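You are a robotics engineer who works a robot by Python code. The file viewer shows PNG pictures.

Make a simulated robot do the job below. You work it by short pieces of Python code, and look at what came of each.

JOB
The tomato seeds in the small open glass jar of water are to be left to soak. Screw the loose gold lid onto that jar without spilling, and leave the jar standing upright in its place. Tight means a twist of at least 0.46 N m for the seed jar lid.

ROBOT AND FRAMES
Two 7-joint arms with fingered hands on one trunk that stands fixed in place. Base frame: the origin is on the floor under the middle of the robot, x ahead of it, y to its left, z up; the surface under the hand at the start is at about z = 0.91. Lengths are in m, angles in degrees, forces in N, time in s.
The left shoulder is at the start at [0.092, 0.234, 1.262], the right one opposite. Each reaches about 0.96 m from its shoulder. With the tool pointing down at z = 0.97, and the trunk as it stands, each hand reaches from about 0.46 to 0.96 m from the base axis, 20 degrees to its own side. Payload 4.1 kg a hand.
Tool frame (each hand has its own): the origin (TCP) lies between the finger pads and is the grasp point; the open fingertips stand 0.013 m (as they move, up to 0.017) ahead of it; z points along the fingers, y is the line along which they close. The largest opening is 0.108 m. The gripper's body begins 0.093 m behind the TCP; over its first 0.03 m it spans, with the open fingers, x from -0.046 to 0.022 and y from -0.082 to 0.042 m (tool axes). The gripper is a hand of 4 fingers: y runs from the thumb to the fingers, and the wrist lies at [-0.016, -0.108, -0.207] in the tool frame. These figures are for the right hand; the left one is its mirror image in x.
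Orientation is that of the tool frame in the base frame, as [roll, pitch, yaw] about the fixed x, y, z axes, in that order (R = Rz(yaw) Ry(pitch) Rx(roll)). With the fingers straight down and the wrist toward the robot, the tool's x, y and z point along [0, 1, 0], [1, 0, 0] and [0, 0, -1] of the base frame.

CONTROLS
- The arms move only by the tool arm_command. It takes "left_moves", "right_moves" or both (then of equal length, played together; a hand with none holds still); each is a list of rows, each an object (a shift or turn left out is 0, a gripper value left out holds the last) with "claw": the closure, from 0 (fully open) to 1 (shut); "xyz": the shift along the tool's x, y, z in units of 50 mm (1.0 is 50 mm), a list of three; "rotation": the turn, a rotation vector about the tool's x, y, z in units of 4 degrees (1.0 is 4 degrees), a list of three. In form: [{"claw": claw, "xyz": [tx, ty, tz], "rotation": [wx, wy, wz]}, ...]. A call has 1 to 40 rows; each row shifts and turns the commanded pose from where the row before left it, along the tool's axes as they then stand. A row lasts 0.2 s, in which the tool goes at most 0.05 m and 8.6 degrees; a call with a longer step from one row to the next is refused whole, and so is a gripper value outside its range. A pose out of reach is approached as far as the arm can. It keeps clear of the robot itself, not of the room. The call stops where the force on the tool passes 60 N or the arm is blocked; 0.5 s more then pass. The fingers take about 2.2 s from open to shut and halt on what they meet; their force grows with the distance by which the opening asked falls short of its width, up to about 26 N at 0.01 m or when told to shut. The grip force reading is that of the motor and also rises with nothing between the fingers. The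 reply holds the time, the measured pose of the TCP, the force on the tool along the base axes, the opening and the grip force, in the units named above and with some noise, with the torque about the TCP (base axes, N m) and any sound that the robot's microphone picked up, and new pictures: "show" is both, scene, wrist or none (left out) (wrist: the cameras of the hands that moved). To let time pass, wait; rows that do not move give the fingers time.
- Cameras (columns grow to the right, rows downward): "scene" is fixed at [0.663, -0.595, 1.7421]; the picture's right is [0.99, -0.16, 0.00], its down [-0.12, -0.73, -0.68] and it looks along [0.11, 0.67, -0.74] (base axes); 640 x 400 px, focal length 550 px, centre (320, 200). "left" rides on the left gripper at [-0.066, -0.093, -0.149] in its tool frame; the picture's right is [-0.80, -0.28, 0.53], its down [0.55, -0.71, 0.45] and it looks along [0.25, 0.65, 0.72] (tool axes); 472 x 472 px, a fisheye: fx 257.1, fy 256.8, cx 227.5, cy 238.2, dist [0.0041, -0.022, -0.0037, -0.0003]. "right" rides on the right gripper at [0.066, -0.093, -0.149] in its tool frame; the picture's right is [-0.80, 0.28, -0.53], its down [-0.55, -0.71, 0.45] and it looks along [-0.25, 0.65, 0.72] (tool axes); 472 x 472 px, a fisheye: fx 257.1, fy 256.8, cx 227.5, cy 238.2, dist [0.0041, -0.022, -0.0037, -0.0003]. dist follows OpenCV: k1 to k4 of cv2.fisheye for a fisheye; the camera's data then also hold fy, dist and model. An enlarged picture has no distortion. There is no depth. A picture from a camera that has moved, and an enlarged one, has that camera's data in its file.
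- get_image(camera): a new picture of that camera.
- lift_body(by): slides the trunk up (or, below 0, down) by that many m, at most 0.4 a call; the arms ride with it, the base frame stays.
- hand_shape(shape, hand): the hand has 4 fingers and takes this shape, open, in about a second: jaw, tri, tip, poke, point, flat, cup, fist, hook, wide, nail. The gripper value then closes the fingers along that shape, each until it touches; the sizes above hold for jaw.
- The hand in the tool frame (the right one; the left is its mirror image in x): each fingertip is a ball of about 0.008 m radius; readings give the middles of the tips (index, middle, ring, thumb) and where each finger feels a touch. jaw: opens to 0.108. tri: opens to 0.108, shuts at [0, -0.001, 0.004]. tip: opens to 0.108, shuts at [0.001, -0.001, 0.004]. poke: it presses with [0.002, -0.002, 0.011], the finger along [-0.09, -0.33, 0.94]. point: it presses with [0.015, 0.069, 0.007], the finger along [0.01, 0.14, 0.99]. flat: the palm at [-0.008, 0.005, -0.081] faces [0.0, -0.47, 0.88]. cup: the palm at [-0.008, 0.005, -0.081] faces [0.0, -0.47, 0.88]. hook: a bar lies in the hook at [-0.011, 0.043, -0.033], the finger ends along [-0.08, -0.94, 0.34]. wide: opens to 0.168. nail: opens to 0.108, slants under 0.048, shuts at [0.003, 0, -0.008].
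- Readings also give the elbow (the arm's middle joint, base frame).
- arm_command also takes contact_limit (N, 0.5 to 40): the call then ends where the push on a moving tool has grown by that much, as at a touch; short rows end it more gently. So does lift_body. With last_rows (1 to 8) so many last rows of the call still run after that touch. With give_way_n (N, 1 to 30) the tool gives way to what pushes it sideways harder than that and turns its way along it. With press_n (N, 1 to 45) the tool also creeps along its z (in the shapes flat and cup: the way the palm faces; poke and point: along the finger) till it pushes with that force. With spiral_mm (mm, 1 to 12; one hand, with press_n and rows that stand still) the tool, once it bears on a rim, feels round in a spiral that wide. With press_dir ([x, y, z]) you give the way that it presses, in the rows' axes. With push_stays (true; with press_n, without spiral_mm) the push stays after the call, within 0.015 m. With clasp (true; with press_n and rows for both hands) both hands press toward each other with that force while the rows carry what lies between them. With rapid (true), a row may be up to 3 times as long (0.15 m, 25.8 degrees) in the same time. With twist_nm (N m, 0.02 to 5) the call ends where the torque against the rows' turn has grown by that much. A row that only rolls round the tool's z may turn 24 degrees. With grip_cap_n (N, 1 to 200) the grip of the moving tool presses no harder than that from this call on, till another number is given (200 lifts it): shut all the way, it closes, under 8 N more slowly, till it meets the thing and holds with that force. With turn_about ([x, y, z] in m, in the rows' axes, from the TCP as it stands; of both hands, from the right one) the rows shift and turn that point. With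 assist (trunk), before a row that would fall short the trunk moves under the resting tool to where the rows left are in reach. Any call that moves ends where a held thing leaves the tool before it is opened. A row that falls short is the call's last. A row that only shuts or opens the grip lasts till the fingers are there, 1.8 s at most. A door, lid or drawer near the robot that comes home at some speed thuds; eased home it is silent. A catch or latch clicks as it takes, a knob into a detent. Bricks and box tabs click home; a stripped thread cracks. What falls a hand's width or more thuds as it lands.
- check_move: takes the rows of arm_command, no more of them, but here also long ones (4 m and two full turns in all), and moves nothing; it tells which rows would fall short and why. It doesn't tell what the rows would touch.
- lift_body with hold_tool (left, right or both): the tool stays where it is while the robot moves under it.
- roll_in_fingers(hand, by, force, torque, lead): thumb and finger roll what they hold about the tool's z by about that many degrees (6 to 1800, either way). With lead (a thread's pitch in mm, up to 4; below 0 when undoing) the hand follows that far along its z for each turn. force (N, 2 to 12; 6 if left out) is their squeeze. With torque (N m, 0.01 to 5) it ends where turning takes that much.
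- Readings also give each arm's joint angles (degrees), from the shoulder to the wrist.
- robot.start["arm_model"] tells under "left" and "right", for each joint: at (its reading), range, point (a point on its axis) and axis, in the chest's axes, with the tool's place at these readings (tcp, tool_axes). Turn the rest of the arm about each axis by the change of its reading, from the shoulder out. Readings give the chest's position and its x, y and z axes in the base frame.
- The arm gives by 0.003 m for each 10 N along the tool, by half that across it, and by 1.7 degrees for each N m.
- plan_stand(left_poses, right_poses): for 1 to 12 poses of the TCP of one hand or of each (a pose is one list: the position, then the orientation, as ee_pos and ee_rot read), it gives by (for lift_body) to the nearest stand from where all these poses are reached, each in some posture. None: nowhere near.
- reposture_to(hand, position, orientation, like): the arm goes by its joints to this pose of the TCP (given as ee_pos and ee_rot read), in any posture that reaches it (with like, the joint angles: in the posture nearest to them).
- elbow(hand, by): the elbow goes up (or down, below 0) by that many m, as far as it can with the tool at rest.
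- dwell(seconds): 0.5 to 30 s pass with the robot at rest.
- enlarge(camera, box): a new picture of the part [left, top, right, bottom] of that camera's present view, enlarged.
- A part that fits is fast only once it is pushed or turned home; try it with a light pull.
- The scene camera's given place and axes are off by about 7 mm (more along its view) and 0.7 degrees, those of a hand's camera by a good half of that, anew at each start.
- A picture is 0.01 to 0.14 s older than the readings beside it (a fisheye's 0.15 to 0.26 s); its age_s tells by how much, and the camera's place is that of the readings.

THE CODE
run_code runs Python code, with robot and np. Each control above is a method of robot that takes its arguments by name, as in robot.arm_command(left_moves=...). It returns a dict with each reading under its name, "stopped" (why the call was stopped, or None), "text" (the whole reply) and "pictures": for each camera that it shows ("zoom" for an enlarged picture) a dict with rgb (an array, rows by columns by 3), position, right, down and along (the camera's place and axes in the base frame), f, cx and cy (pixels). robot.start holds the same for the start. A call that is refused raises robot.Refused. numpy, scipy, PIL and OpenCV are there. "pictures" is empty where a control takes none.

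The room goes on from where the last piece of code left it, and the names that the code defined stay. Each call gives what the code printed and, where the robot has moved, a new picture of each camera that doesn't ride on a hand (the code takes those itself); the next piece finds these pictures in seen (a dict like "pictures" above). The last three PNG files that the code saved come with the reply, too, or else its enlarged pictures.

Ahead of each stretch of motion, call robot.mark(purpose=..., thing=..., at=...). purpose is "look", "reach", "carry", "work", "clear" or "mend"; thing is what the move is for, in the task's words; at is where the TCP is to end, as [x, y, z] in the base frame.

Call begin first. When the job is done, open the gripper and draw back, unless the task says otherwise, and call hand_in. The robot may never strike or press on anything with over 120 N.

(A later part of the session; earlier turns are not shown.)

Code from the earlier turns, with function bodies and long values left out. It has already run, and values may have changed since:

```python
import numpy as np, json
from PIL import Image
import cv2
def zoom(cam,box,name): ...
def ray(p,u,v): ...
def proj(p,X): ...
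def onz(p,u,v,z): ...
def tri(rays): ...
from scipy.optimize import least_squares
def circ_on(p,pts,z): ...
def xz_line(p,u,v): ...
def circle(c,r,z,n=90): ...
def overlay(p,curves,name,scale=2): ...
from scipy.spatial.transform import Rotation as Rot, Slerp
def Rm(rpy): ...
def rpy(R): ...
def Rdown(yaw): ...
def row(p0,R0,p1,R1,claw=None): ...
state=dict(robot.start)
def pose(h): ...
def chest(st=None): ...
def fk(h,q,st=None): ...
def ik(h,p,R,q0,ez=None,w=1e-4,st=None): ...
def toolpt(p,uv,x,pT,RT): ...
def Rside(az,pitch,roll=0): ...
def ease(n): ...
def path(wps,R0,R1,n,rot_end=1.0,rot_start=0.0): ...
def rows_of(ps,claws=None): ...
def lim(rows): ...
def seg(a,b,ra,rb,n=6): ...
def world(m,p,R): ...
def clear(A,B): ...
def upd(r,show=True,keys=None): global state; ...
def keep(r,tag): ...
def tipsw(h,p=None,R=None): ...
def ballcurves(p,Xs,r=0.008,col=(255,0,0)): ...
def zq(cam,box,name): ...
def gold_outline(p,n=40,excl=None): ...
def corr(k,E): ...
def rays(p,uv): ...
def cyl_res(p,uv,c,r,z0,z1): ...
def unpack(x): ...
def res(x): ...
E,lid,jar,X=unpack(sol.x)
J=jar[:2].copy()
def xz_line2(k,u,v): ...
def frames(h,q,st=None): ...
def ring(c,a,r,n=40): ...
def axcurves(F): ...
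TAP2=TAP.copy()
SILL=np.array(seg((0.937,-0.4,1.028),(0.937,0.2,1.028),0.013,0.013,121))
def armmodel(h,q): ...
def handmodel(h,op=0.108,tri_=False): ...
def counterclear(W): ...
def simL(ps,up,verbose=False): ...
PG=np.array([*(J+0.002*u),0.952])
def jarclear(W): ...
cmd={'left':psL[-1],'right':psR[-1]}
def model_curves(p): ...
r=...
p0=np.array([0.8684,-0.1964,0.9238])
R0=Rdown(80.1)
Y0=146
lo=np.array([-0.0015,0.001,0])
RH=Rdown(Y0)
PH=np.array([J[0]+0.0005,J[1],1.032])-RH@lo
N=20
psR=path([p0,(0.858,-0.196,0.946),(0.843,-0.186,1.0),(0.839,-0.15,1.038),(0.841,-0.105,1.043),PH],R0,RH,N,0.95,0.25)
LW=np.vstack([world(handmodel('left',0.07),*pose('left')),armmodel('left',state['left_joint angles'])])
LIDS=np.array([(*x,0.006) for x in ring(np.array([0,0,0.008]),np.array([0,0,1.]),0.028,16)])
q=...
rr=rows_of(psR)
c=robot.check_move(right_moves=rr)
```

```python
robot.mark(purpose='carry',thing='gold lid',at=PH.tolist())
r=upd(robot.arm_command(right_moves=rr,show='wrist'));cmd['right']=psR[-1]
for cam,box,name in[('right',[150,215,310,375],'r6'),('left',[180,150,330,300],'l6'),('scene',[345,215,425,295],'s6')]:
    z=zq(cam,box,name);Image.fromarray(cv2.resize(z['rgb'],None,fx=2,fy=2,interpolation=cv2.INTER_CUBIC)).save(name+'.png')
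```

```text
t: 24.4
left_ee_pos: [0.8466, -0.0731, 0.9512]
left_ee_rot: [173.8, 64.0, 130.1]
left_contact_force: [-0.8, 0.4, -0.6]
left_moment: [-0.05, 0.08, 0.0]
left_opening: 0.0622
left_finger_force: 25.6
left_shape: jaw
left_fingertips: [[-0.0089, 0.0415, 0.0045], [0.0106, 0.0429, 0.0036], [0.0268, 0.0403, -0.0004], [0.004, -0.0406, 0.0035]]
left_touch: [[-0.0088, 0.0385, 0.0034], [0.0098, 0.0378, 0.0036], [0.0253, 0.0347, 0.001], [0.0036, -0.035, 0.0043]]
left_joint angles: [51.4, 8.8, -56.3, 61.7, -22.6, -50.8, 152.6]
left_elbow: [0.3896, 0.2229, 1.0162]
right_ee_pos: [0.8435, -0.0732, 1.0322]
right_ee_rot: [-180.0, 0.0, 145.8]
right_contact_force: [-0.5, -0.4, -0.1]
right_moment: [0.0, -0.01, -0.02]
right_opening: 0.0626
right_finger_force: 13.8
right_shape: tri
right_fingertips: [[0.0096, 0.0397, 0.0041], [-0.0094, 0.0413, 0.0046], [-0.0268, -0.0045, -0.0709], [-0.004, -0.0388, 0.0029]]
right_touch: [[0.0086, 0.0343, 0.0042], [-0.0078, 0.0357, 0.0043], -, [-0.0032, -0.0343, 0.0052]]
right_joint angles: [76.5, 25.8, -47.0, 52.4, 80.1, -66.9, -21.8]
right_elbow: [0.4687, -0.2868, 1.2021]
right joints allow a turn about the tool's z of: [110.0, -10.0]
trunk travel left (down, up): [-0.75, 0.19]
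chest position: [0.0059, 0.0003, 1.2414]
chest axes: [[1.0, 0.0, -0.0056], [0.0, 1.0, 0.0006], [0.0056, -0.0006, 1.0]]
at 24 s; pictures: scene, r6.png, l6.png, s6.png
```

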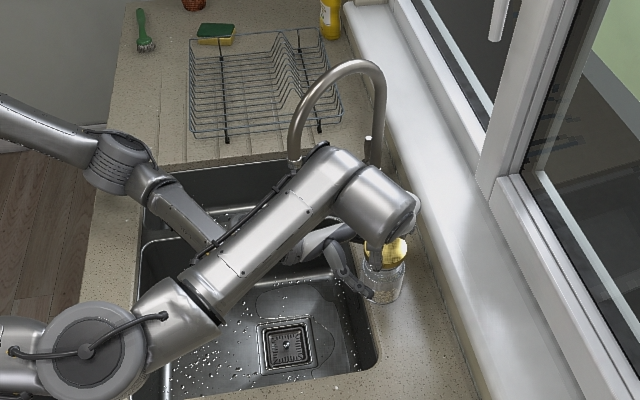

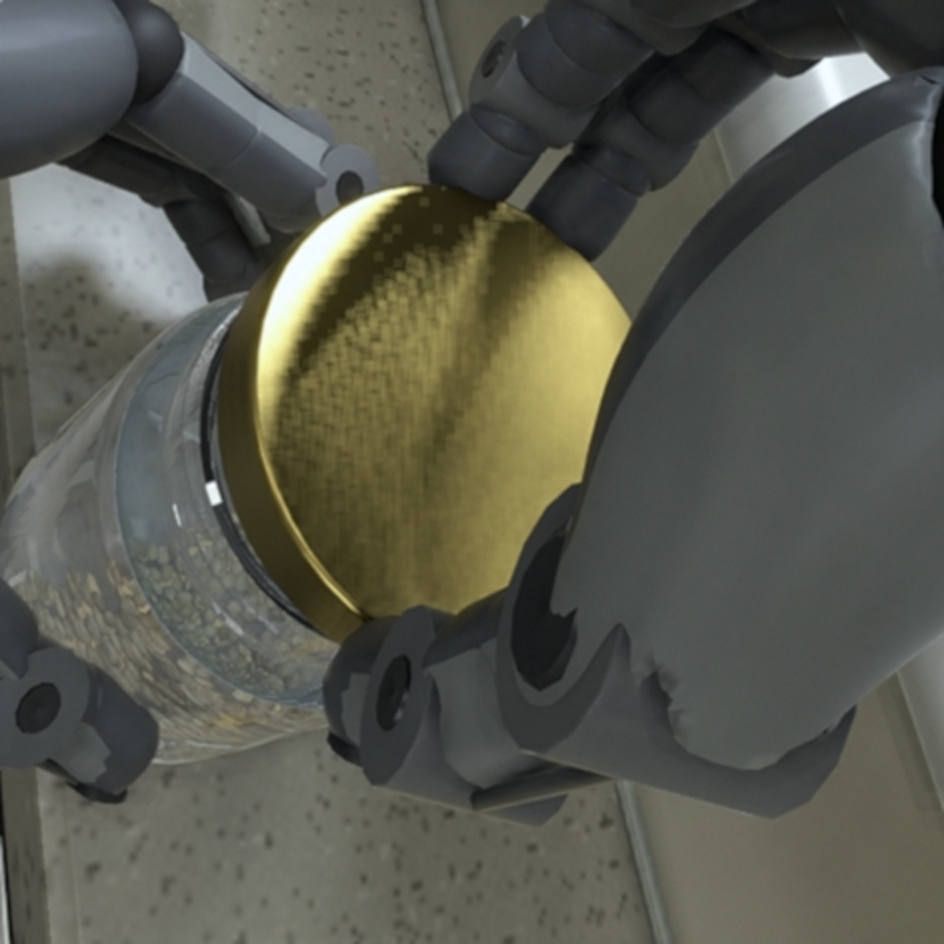

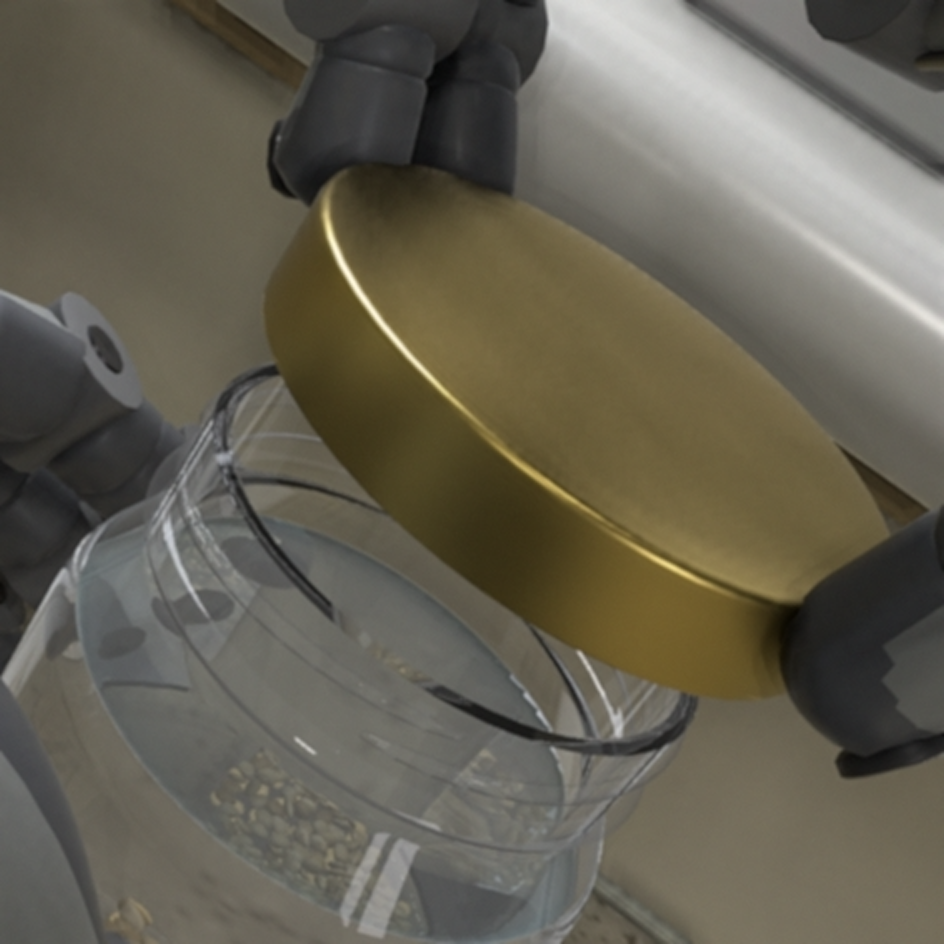

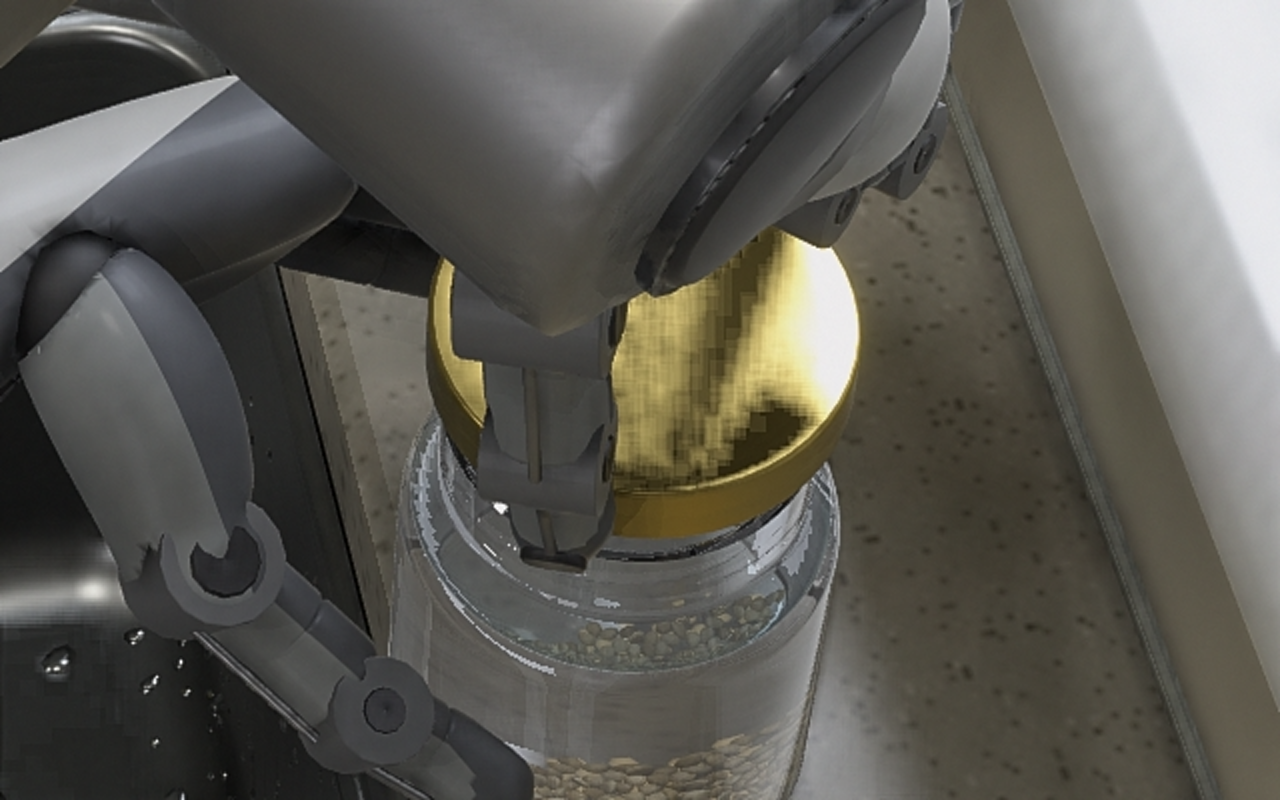

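```python
h2=lambda L:[((a+0.5)/2-0.5,(b+0.5)/2-0.5) for a,b in L]
LS={'l6':h2([(335,178),(370,164),(440,168),(520,195),(620,255),(720,328),(800,402),(860,477),(886,530),(265,305),(273,355),(310,423),(380,503),(480,585),(580,649),(680,690),(745,699),(780,692),(300,225)]),
'r6':h2([(320,222),(370,194),(420,184),(480,198),(540,226),(590,265),(630,320),(280,258),(248,295),(226,350),(217,420),(226,490),(255,555),(300,612),(336,643)]),
's6':h2([(838,255),(856,300),(860,340),(852,400),(825,462),(780,503),(720,528),(660,538),(620,536),(428,310),(427,350),(436,405),(470,466)])}
RS={'l6':h2([(275,365),(240,376),(217,400),(213,430),(222,470),(250,530),(290,580),(328,617),(430,695),(500,728),(580,750),(640,751),(680,735),(697,705)]),
'r6':h2([(212,355),(202,410),(202,460),(214,515),(240,568),(275,605),(305,628)]),
's6':h2([(620,560),(660,561),(710,553),(760,528),(790,503)])}
def cyl_t(p,uv,c,tilt,r,h):
    Rt=Rot.from_rotvec([tilt[0],tilt[1],0]).as_matrix()
    o,d=rays(p,uv); o=Rt.T@(o-c); d=d@Rt
    a=o[:2]+d[:,:2]*((0-o[2])/d[:,2:3]); b=o[:2]+d[:,:2]*((h-o[2])/d[:,2:3])
    t=np.clip(-(a*(b-a)).sum(1)/(((b-a)**2).sum(1)+1e-12),0,1)
    return np.linalg.norm(a+t[:,None]*(b-a),axis=1)-r
def shifted(k,s):
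    p=corr(k,E);p['position']=p['position']+s;return p
def fit6(LS,RS,x0=None):
    ks=list(LS)
    def f(x):
        out=[x[13:]/0.001,[(x[5]-0.0342)/0.0003,(x[6]-0.0118)/0.0005,(x[10]-0.0308)/0.0003],x[11:13]/0.004]
        for i,k in enumerate(ks):
            p=shifted(k,x[13+3*i:16+3*i])
            out.append(cyl_t(p,LS[k],x[:3],x[3:5],x[5],x[6])/0.0004)
            if k in RS: out.append(cyl_t(p,RS[k],x[7:10],x[11:13],x[10],-0.0015)/0.0004)
        return np.concatenate(out)
    s=least_squares(f,np.r_[J,1.018,0,0,0.0342,0.0118,J,1.005,0.0308,0,0,np.zeros(3*len(ks))],x_scale=0.001,loss='soft_l1')
    x=s.x;print('rms',np.sqrt(np.mean(s.fun**2)),'lid bottom',x[:3],'tilt',np.degrees(x[3:5]),'r,h',x[5:7],'\nrim',x[7:11],'tilt',np.degrees(x[11:13]),'offset mm',(x[:3]-x[7:10])*1000,'camshift',x[13:]*1000)
    return x
x6=fit6(LS,RS)
pR,RR=pose('right');print('lid bottom in tool',RR.T@(x6[:3]-pR))
for i,k in enumerate(LS):
    p=shifted(k,x6[13+3*i:16+3*i]);n=Rot.from_rotvec([*x6[3:5],0]).apply([0,0,1])
    overlay(p,[(ring(x6[:3],n,x6[5],90),(255,0,0)),(ring(x6[:3]+n*x6[6],n,x6[5],90),(255,0,0)),(circle(x6[7:9],x6[10],x6[9]),(0,255,0))],'o_'+k+'.png')
```

```text
rms 0.7071877536736573 lid bottom [ 0.8453 -0.0741  1.0193] tilt [ 0.8586 -1.2507] r,h [0.0344 0.0117] 
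rim [ 0.8453 -0.0724  1.0059  0.0308] tilt [-0.2046  0.0318] offset mm [ 0.0194 -1.6952 13.4227] camshift [ 0.9941 -1.0971  0.6681 -0.6845  0.7456 -0.9418 -0.1416  0.1428  0.1312]
lid bottom in tool [-0.002   0.0003  0.0129]
at 24 s; pictures: o_l6.png, o_r6.png, o_s6.png
```

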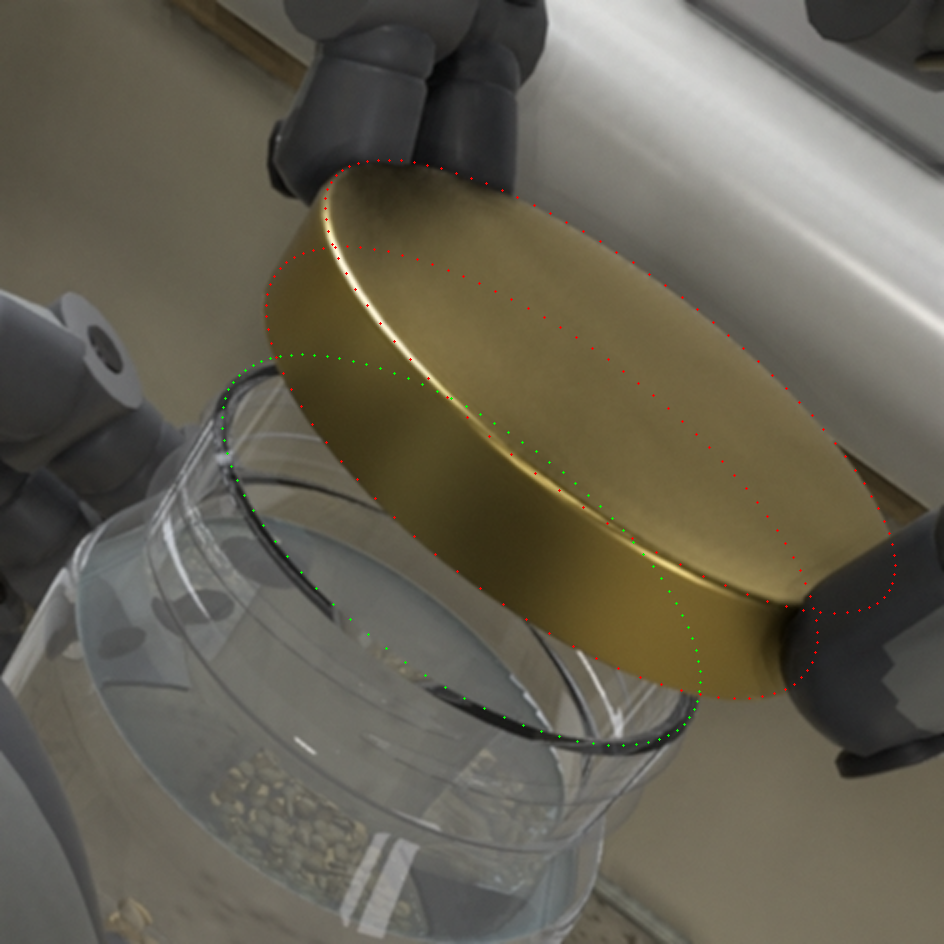

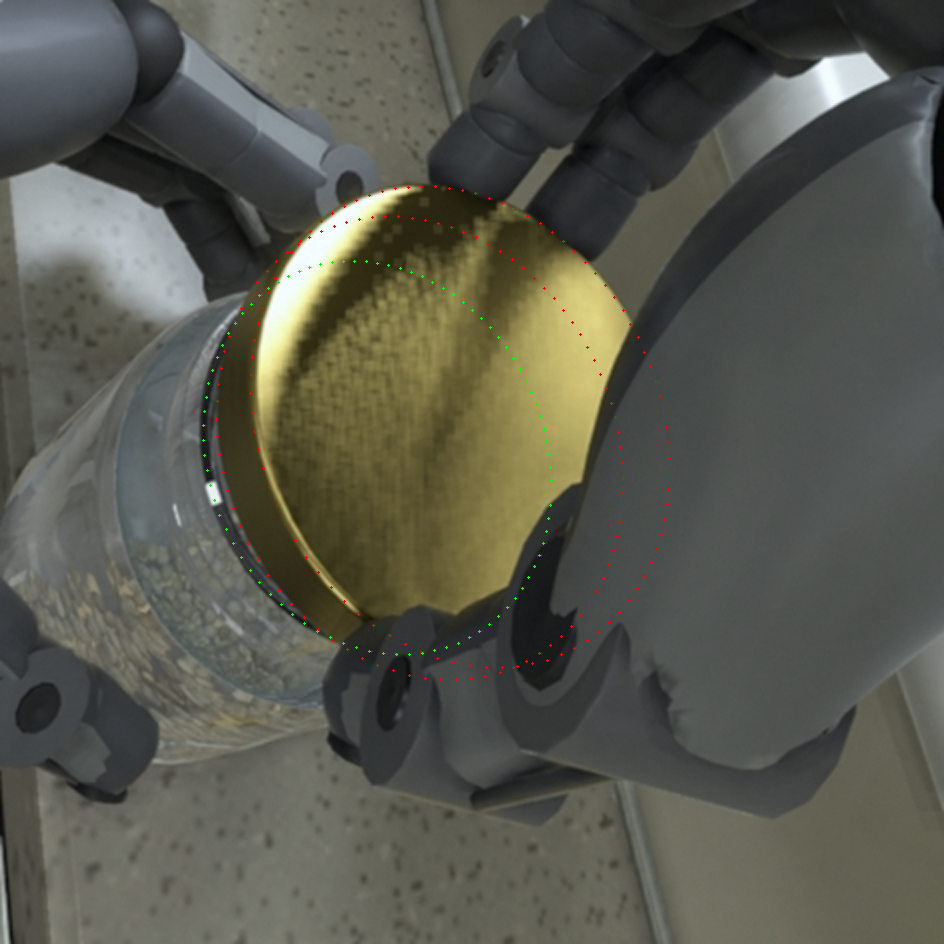

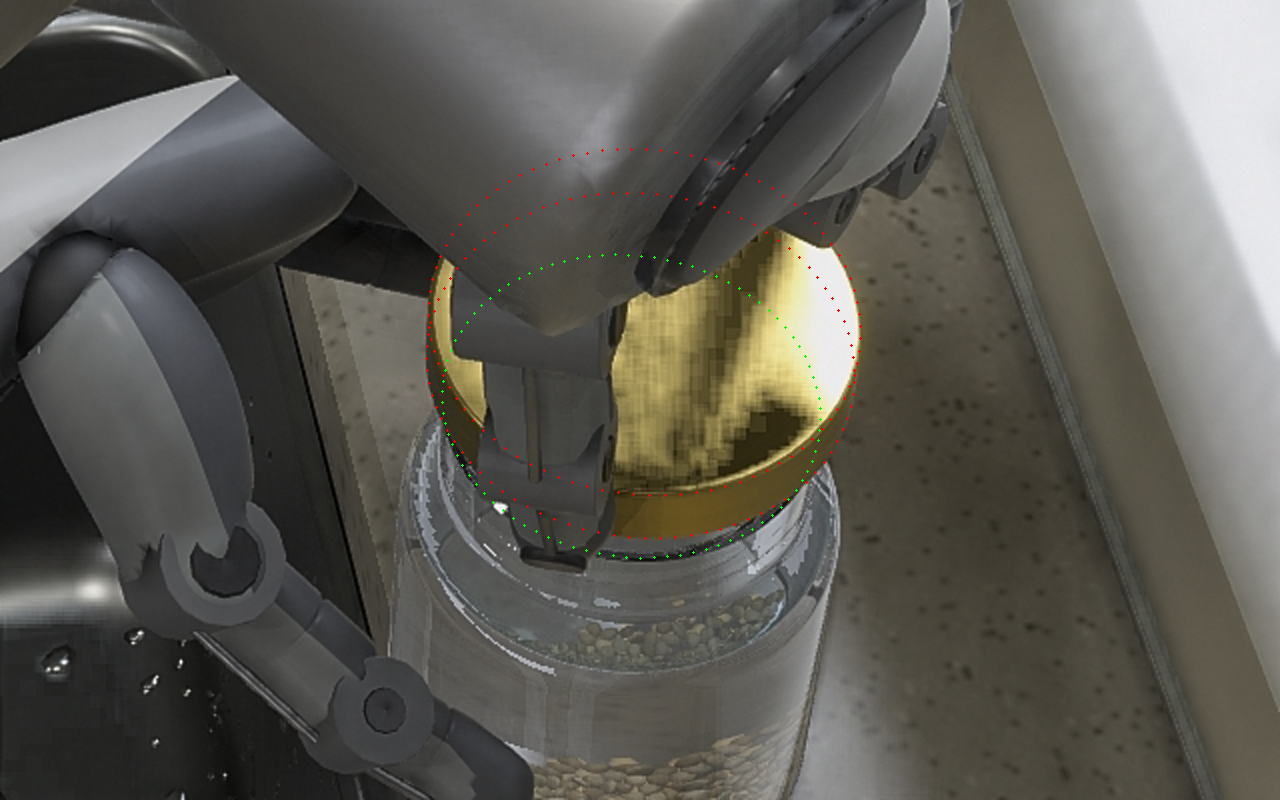

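```python
p0,R0=cmd['right']
lo=np.array([-0.002,0.0003,0.0129])
c0=p0+R0@lo
R1=Rot.from_rotvec(-0.75*np.array([x6[3],x6[4],0])).as_matrix()@R0
c1=c0+np.array([0.0,0.0018,0])
ps=[(p0,R0)]
for dz,f in((0.004,0.5),(0.008,1),(0.011,1),(0.0135,1),(0.016,1),(0.018,1),(0.020,1),(0.022,1),(0.024,1),(0.026,1)):
    Rk=Slerp([0,1],Rot.from_matrix([R0,R1]))(f).as_matrix()
    ps.append((c0+(c1-c0)*f-np.array([0,0,dz])-Rk@lo,Rk))
robot.mark(purpose='carry',thing='gold lid',at=[float(ps[-1][0][0]),float(ps[-1][0][1]),1.011])
r=upd(robot.arm_command(right_moves=rows_of(ps),contact_limit=3.0))
def looks(tag,boxes=None):
    for cam,box,name in[('right',[150,215,310,375],'r'+tag),('left',[180,165,330,315],'l'+tag),('scene',[345,220,425,300],'s'+tag)]:
        z=zq(cam,box,name);Image.fromarray(cv2.resize(z['rgb'],None,fx=2,fy=2,interpolation=cv2.INTER_CUBIC)).save(name+'.png')
looks('7');print(ps[-1][0],rpy(R1))
```

```text
t: 26.7
left_ee_pos: [0.8464, -0.0728, 0.9514]
left_ee_rot: [173.8, 63.9, 130.2]
left_contact_force: [0.3, 1.0, 0.2]
left_moment: [-0.04, 0.06, -0.01]
left_opening: 0.062
left_finger_force: 25.9
left_shape: jaw
left_fingertips: [[-0.0089, 0.0415, 0.0045], [0.0106, 0.0429, 0.0036], [0.0268, 0.0403, -0.0004], [0.004, -0.0406, 0.0035]]
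left_touch: [[-0.0097, 0.0381, 0.004], [0.0096, 0.038, 0.004], [0.0251, 0.0349, 0.0024], [0.0045, -0.0353, 0.0038]]
left_joint angles: [51.4, 8.8, -56.3, 61.7, -22.7, -50.8, 152.5]
left_elbow: [0.3896, 0.2229, 1.0162]
right_ee_pos: [0.8429, -0.0716, 1.0122]
right_ee_rot: [-178.9, -0.4, 145.9]
right_contact_force: [1.1, 0.0, 1.1]
right_moment: [-0.03, 0.0, -0.03]
right_opening: 0.0625
right_finger_force: 14.5
right_shape: tri
right_fingertips: [[0.0096, 0.0397, 0.0041], [-0.0094, 0.0413, 0.0046], [-0.0268, -0.0045, -0.0709], [-0.004, -0.0388, 0.0029]]
right_touch: [[0.0096, 0.0342, 0.0046], [-0.0081, 0.0361, 0.0039], -, [-0.0022, -0.0342, 0.0055]]
right_joint angles: [76.2, 24.1, -47.4, 49.7, 79.8, -66.6, -23.2]
right_elbow: [0.466, -0.276, 1.1972]
right joints allow a turn about the tool's z of: [110.0, -10.0]
trunk travel left (down, up): [-0.748, 0.192]
chest position: [0.0058, 0.0004, 1.2414]
chest axes: [[1.0, 0.0, -0.0055], [0.0, 1.0, 0.0005], [0.0055, -0.0005, 1.0]]
stopped in row 9 (right hand): the force on the tool changed by as much as was asked; the commanded pose now lies on the row's line, as far along as the tool got
[ 0.8436 -0.0716  1.006 ] [-178.9416   -0.4175  145.9961]
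at 27 s; pictures: scene, r7.png, l7.png, s7.png
```

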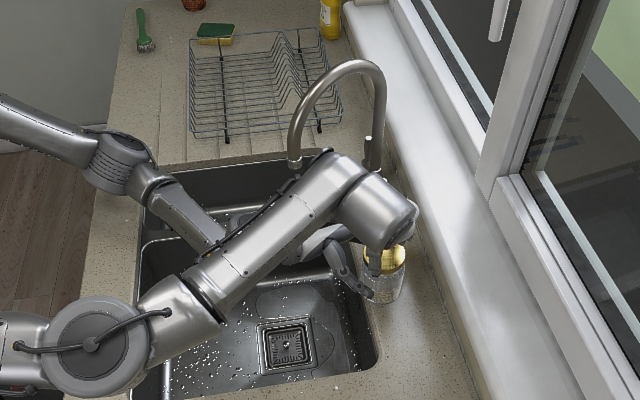

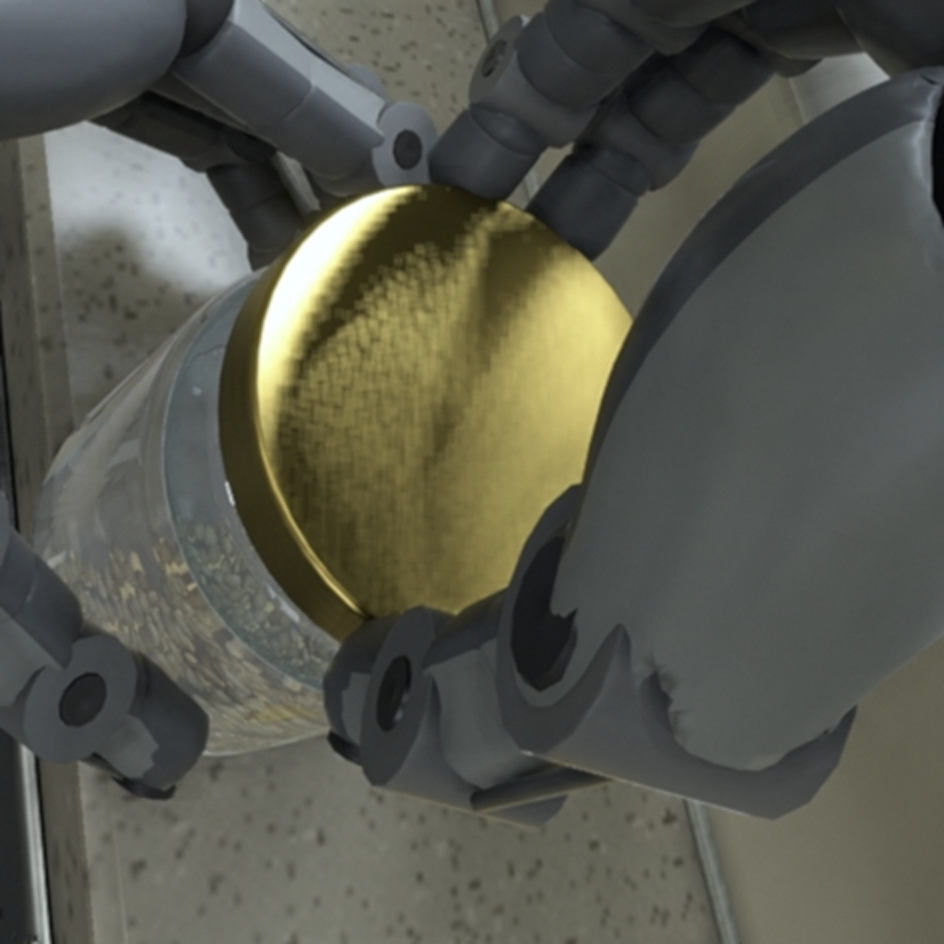

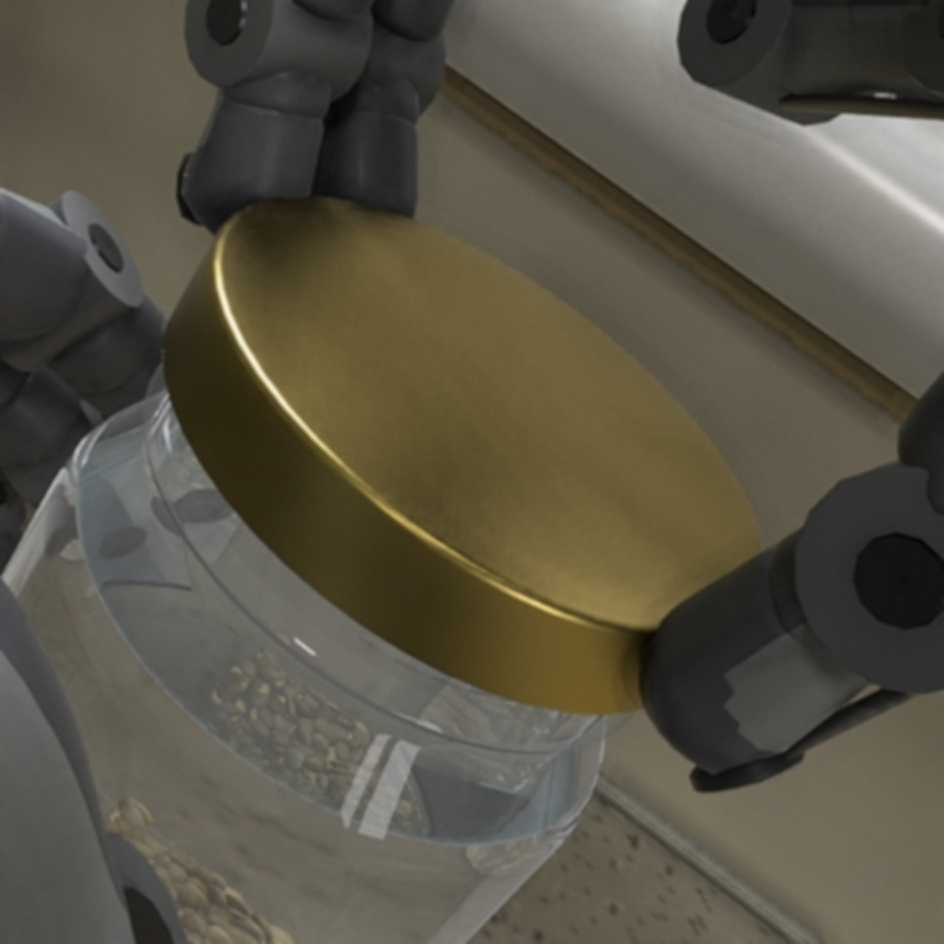

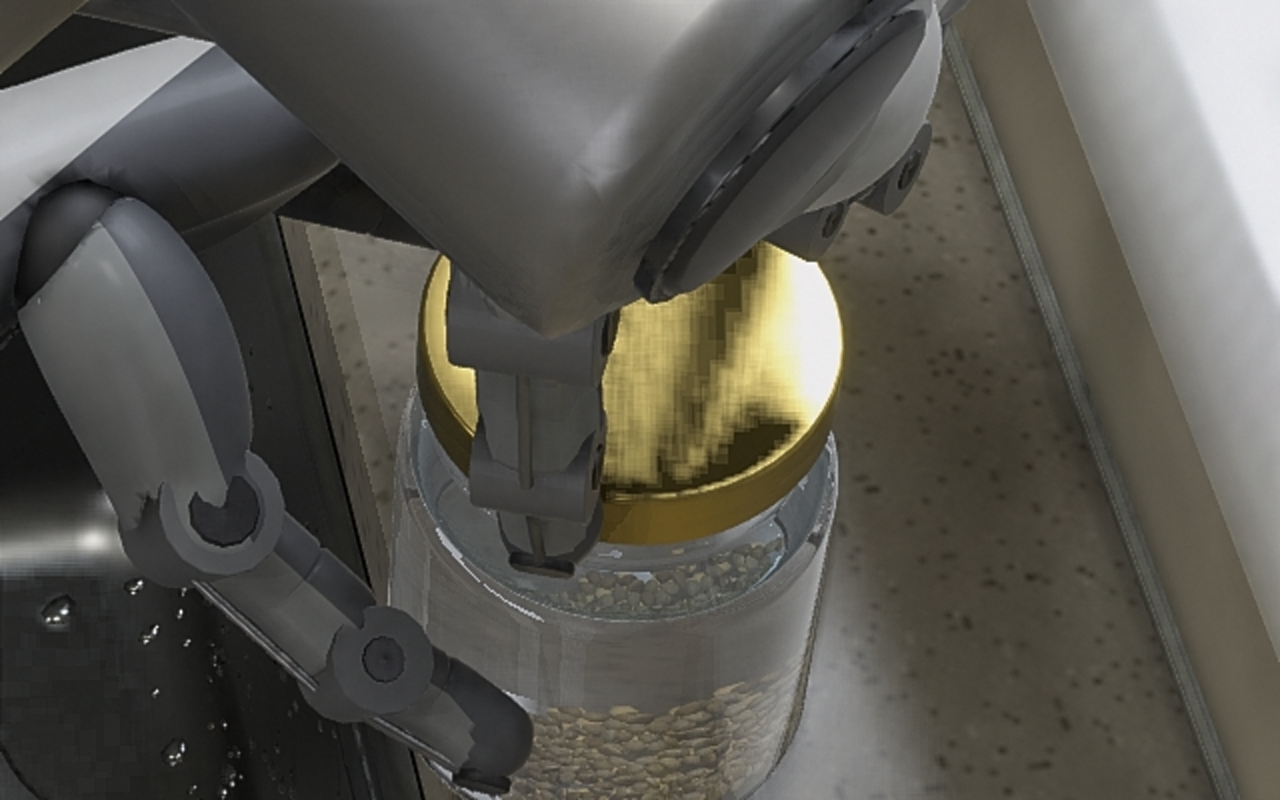

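```python
def turn_path(p0,R0,c,degs,dz=0.0):
    ps=[(p0,R0)];a=0;tot=sum(degs)
    for d in degs:
        a+=d;Q=Rot.from_euler('z',-a,degrees=True).as_matrix()
        ps.append((c+Q@(p0-c)+np.array([0,0,dz*a/tot]),Q@R0))
    return ps
p0=np.array([0.8436,-0.0716,1.012]);R0=R1
C=p0+R0@lo;print(C)
ps=turn_path(p0,R0,C,[3,6,8,8,8,8,7,4])
robot.mark(purpose='work',thing='gold lid',at=ps[-1][0].tolist())
r=upd(robot.arm_command(right_moves=rows_of(ps),press_n=4,twist_nm=0.45))
looks('8');print(ps[-1][0],rpy(ps[-1][1]))
```

```text
[ 0.8452 -0.0726  0.9991]
t: 28.9
left_ee_pos: [0.8461, -0.0731, 0.9514]
left_ee_rot: [173.6, 63.8, 129.8]
left_contact_force: [-3.2, -1.1, 0.4]
left_moment: [-0.02, 0.03, -0.03]
left_opening: 0.0616
left_finger_force: 25.6
left_shape: jaw
left_fingertips: [[-0.0089, 0.0415, 0.0045], [0.0089, 0.0425, 0.0031], [0.0268, 0.0403, -0.0004], [0.0037, -0.0413, 0.0029]]
left_touch: [[-0.0093, 0.037, 0.0039], [0.0093, 0.0363, 0.0038], [0.0261, 0.035, 0.0025], [0.0039, -0.0346, 0.0033]]
left_joint angles: [51.4, 8.8, -56.3, 61.7, -22.7, -50.7, 152.5]
left_elbow: [0.3896, 0.2229, 1.0162]
right_ee_pos: [0.8437, -0.0716, 1.0113]
right_ee_rot: [-178.8, -0.5, 93.9]
right_contact_force: [2.7, 0.3, 3.0]
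right_moment: [0.02, -0.08, 0.07]
right_opening: 0.0621
right_finger_force: 14.4
right_shape: tri
right_fingertips: [[0.0099, 0.0406, 0.0033], [-0.0094, 0.0413, 0.0046], [-0.0268, -0.0045, -0.0709], [-0.004, -0.0388, 0.0029]]
right_touch: [[0.0096, 0.0352, 0.0039], [-0.0077, 0.036, 0.0039], -, [-0.003, -0.0328, 0.004]]
right_joint angles: [71.0, 24.0, -53.2, 66.4, 42.5, -73.0, 48.2]
right_elbow: [0.4592, -0.2865, 1.1617]
right joints allow a turn about the tool's z of: [60.0, -60.0]
trunk travel left (down, up): [-0.748, 0.192]
chest position: [0.0054, 0.0004, 1.2414]
chest axes: [[1.0, 0.0, -0.0051], [0.0, 1.0, 0.0005], [0.0051, -0.0005, 1.0]]
[ 0.845  -0.0707  1.012 ] [-178.9416   -0.4175   93.9961]
at 29 s; pictures: scene, r8.png, l8.png, s8.png
```

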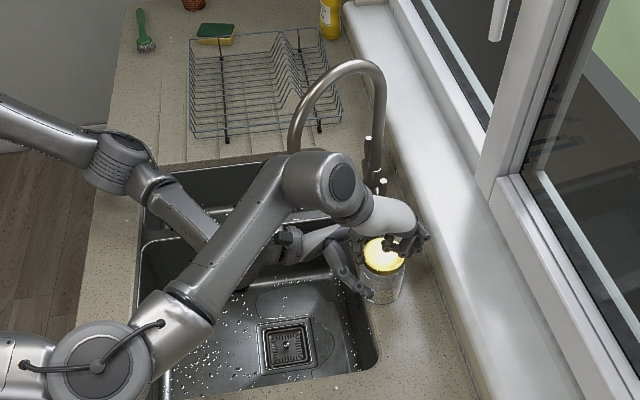

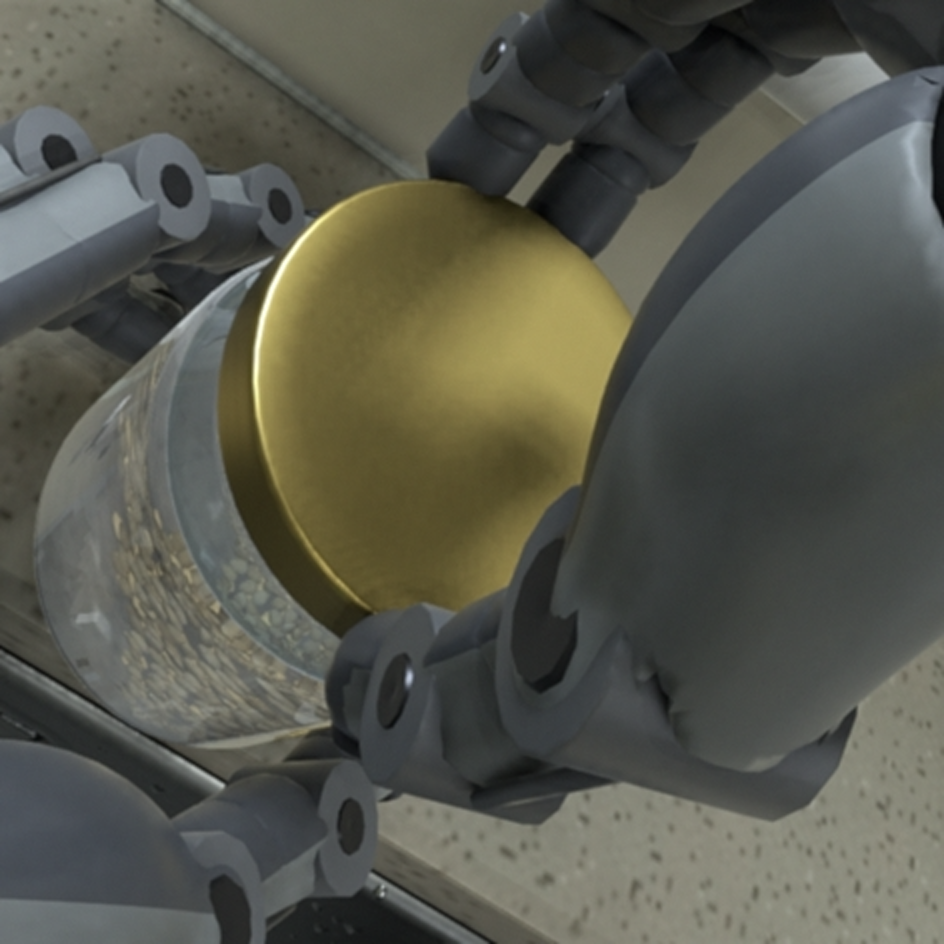

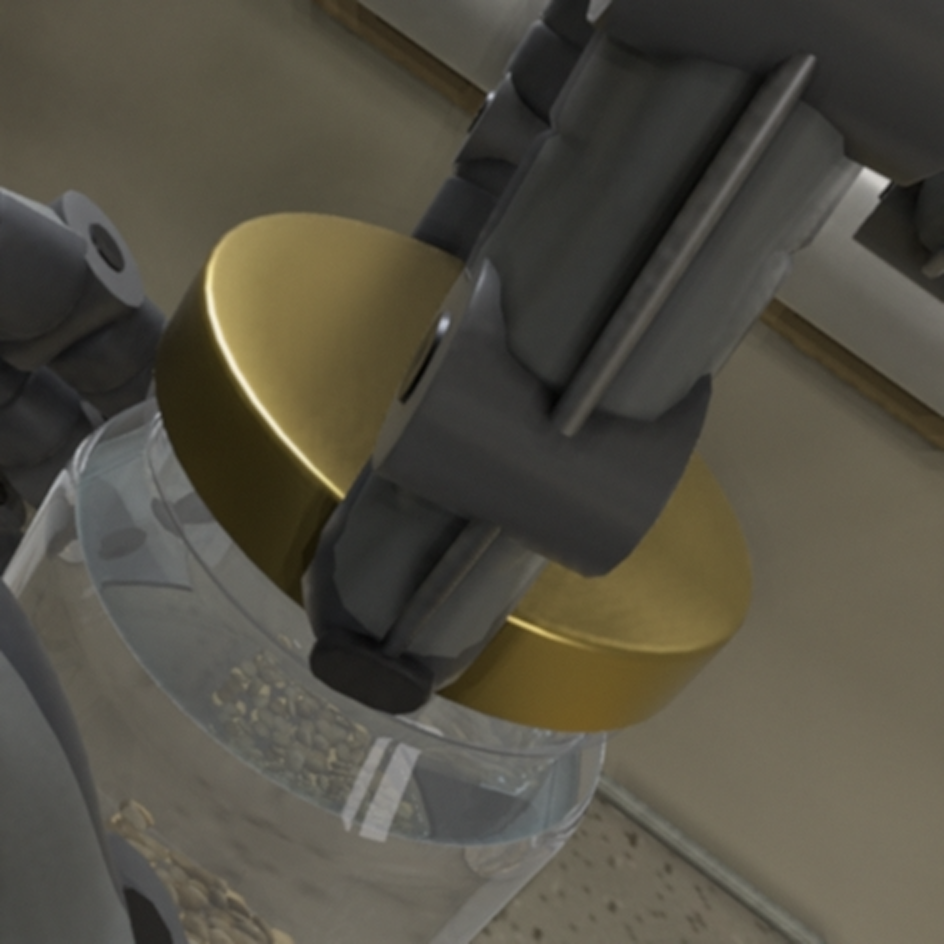

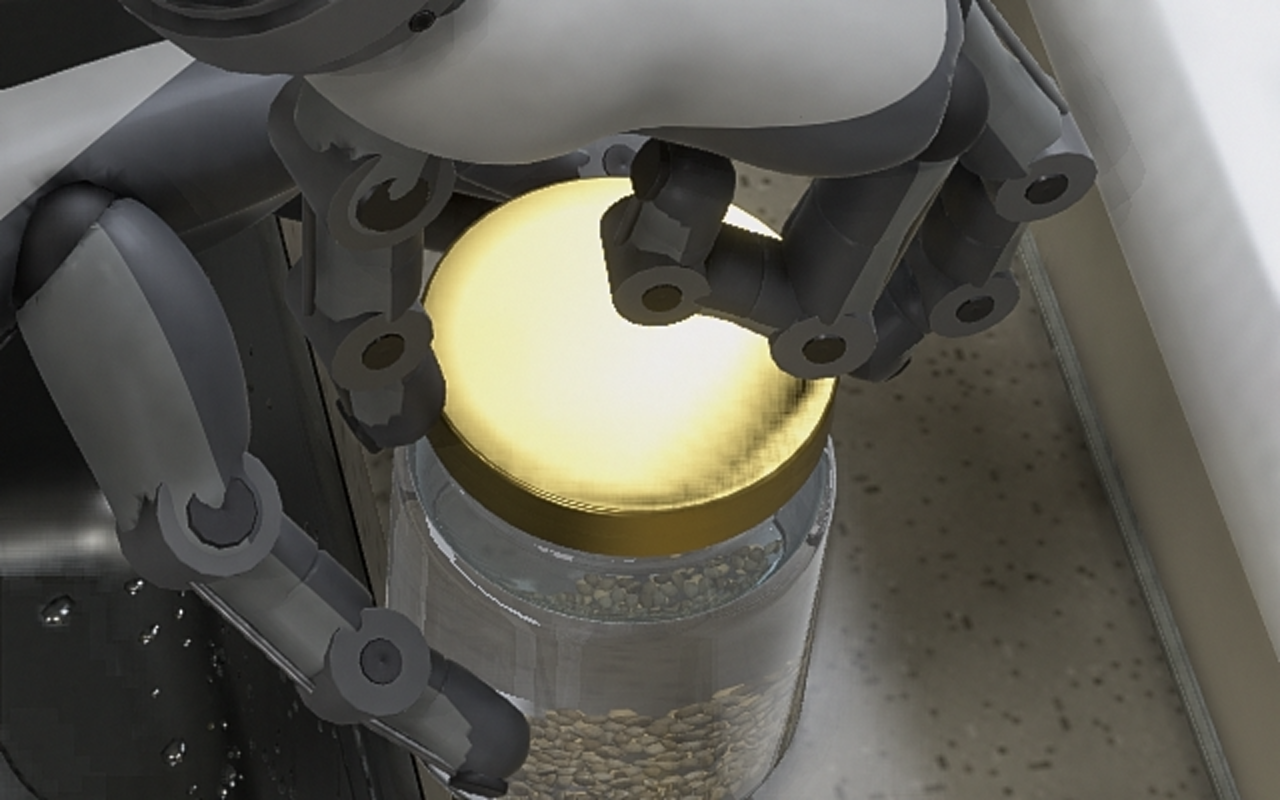

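```python
def refine(k,c,tilt,r=0.0344,h=0.0117,s=np.zeros(3),n=70,w=7):
    """edge points of the gold lid near the predicted silhouette"""
    p=shifted(k,s);nn=Rot.from_rotvec([*tilt,0]).apply([0,0,1])
    uv=np.vstack([proj(p,ring(c,nn,r,120)),proj(p,ring(c+nn*h,nn,r,120))]).astype(np.float32)
    hull=cv2.convexHull(uv)[:,0,:];hull=np.vstack([hull,hull[:1]])
    d=np.r_[0,np.cumsum(np.linalg.norm(np.diff(hull,axis=0),axis=1))];t=np.linspace(0,d[-1],n,endpoint=False)
    Q=np.stack([np.interp(t,d,hull[:,0]),np.interp(t,d,hull[:,1])],1);T=np.roll(Q,-1,0)-np.roll(Q,1,0);Nn=np.stack([T[:,1],-T[:,0]],1);Nn/=np.linalg.norm(Nn,axis=1)[:,None]
    if ((Q-Q.mean(0))*Nn).sum()<0:Nn=-Nn
    im=cv2.GaussianBlur(p['rgb'].astype(np.float32),(0,0),0.7);sat=(im[...,0]-im[...,2])/(im[...,0]+im[...,2]+1e-3)
    from scipy.ndimage import map_coordinates
    out=[];ss=np.arange(-w,w+.01,0.25)
    for q,m in zip(Q,Nn):
        v=map_coordinates(sat,[q[1]+ss*m[1],q[0]+ss*m[0]],order=1,mode='nearest')
        if v[:6].mean()>0.25 and v[-6:].mean()<0.2 and v[:6].mean()-v[-6:].mean()>0.15:
            g=-np.gradient(v);i=np.argmax(g);out.append(q+ss[i]*m)
    return np.array(out)
def fitlid(tag,c0,cams='lrs'):
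    ks=[a+tag for a in cams];x=np.r_[c0,0,0,np.zeros(3*len(ks))]
    for it,w in enumerate((12,7,5)):
        D={k:refine(k,x[:3],x[3:5],s=x[5+3*i:8+3*i],w=w) for i,k in enumerate(ks)}
        def f(x): return np.concatenate([x[5:]/0.001]+[cyl_t(shifted(k,x[5+3*i:8+3*i]),D[k],x[:3],x[3:5],0.0344,0.0117)/0.0005 for i,k in enumerate(ks)])
        s=least_squares(f,x,x_scale=0.001,loss='soft_l1');x=s.x
    print(tag,'lid bottom',x[:3],'tilt',np.degrees(x[3:5]),'n',[len(D[k]) for k in ks],'rms',round(np.sqrt(np.mean(s.fun**2)),2),'shift',x[5:]*1000)
    return x
x7=fitlid('7',C);x8=fitlid('8',C-np.array([0,0,0.0015]))
```

```text
7 lid bottom [ 0.8453 -0.0721  1.    ] tilt [-0.18   -0.4884] n [46, 34, 28] rms 0.66 shift [ 1.2817 -0.9967  0.5325 -0.7497  1.7595 -0.8063 -0.192  -0.1657  0.1597]
8 lid bottom [ 0.8446 -0.073   0.999 ] tilt [ 0.0787 -0.3668] n [36, 36, 34] rms 0.5 shift [ 1.8818 -0.1828  0.1607 -2.248   0.0412 -0.5521  0.0306  0.14    0.3432]
at 29 s; pictures: none, as the robot has not moved
```

```python
C2=np.array([0.8456,-0.0724]);lo2=np.array([-0.002,0.0003,0])
def gp(yaw,z):
    R=Rdown(yaw);return np.array([*C2,z])-R@lo2,R
cmd['right']=(np.array([ps[-1][0][0],ps[-1][0][1],1.0104]),ps[-1][1])
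def regrip(z,yaw1=147,cap=14):
    p0,R0=cmd['right'];y0=rpy(R0)[2]
    fr=np.cumsum([4,7,8.3,8.3,8.3,8.3,6,3.2]);fr/=fr[-1]
    ps=[(p0,R0)]+[gp(y0+(yaw1-y0)*f,p0[2]+(z-p0[2])*min(1,2*f)) for f in fr]
    rows=[{'claw':0.26}]+rows_of(ps)+[{'claw':0.34},{'claw':1.0}]
    robot.mark(purpose='work',thing='gold lid',at=ps[-1][0].tolist())
    r=upd(robot.arm_command(right_moves=rows,grip_cap_n=cap),show=False);cmd['right']=ps[-1];brief('regrip',r);return r
def stroke(degs,twist,press=3):
    p0,R0=cmd['right'];ps=turn_path(p0,R0,np.array([*C2,p0[2]]),degs)
    robot.mark(purpose='work',thing='gold lid',at=ps[-1][0].tolist())
    r=upd(robot.arm_command(right_moves=rows_of(ps),press_n=press,twist_nm=twist),show=False)
    z=r['right_ee_pos'][2]-0.0003*r['right_contact_force'][2]
    if r['stopped']: cmd['right']=gp(r['right_ee_rot'][2],z)
    else: cmd['right']=(np.array([*ps[-1][0][:2],z]),ps[-1][1])
    brief('stroke',r);return r
def brief(tag,r):
    print(tag,'t',r['t'],'R',r['right_ee_pos'],r['right_ee_rot'],'F',r['right_contact_force'],'M',r['right_moment'],'op',r['right_opening'],r['right_finger_force'],'\n   touch',r.get('right_touch'),'\n   L',r['left_ee_pos'],r['left_ee_rot'],'F',r['left_contact_force'],'M',r['left_moment'],'op',r['left_opening'],'stopped',r['stopped'],[l for l in r['text'].split('\n') if 'sound' in l or 'heard' in l or 'microphone' in l])
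r=regrip(1.0098)
assert not r['stopped'] and abs(r['right_opening']-0.0625)<0.004
r=stroke([3,6,8,8,8,8,8,4],0.3);print(r['text'][-400:])
looks('9');x9=fitlid('9',x8[:3])
```

```text
regrip t 34.0 R [0.8425, -0.0724, 1.01] [179.7, -0.1, 146.9] F [-0.3, 0.1, 0.0] M [0.0, -0.03, 0.03] op 0.0631 14.2 
   touch [[0.0093, 0.0341, 0.0046], [-0.008, 0.0356, 0.0041], None, [-0.0025, -0.0336, 0.0027]] 
   L [0.8464, -0.0729, 0.9514] [173.8, 63.9, 130.0] F [-1.9, -0.1, 0.2] M [-0.02, 0.05, 0.04] op 0.0616 stopped None []
stroke t 35.8 R [0.8444, -0.0708, 1.0074] [-179.9, -0.4, 113.2] F [1.7, -0.2, 0.3] M [-0.02, -0.02, -0.07] op 0.0629 14.1 
   touch [[0.0082, 0.0352, 0.0046], [-0.0084, 0.0364, 0.0041], None, [-0.003, -0.034, 0.0037]] 
   L [0.8462, -0.073, 0.9513] [174.2, 63.7, 129.8] F [-1.2, -0.4, 0.6] M [-0.05, 0.03, 0.05] op 0.0616 stopped stopped in row 7 (right hand): the torque grew by the amount asked; the commanded pose is now the measured one []
.7, 52.7, -65.5, 26.1]
right_elbow: [0.4583, -0.3038, 1.1577]
right joints allow a turn about the tool's z of: [80.0, -40.0]
trunk travel left (down, up): [-0.748, 0.192]
chest position: [0.0057, 0.0002, 1.2414]
chest axes: [[1.0, 0.0, -0.0054], [0.0, 1.0, 0.0006], [0.0054, -0.0006, 1.0]]
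stopped in row 7 (right hand): the torque grew by the amount asked; the commanded pose is now the measured one
9 lid bottom [ 0.8448 -0.0726  0.9968] tilt [ 0.0249 -0.6385] n [39, 35, 27] rms 0.63 shift [ 0.7148 -0.61    0.2477 -0.5894  0.8452 -0.2732 -0.0739 -0.1258  0.023 ]
at 36 s; pictures: scene, r9.png, l9.png, s9.png
```

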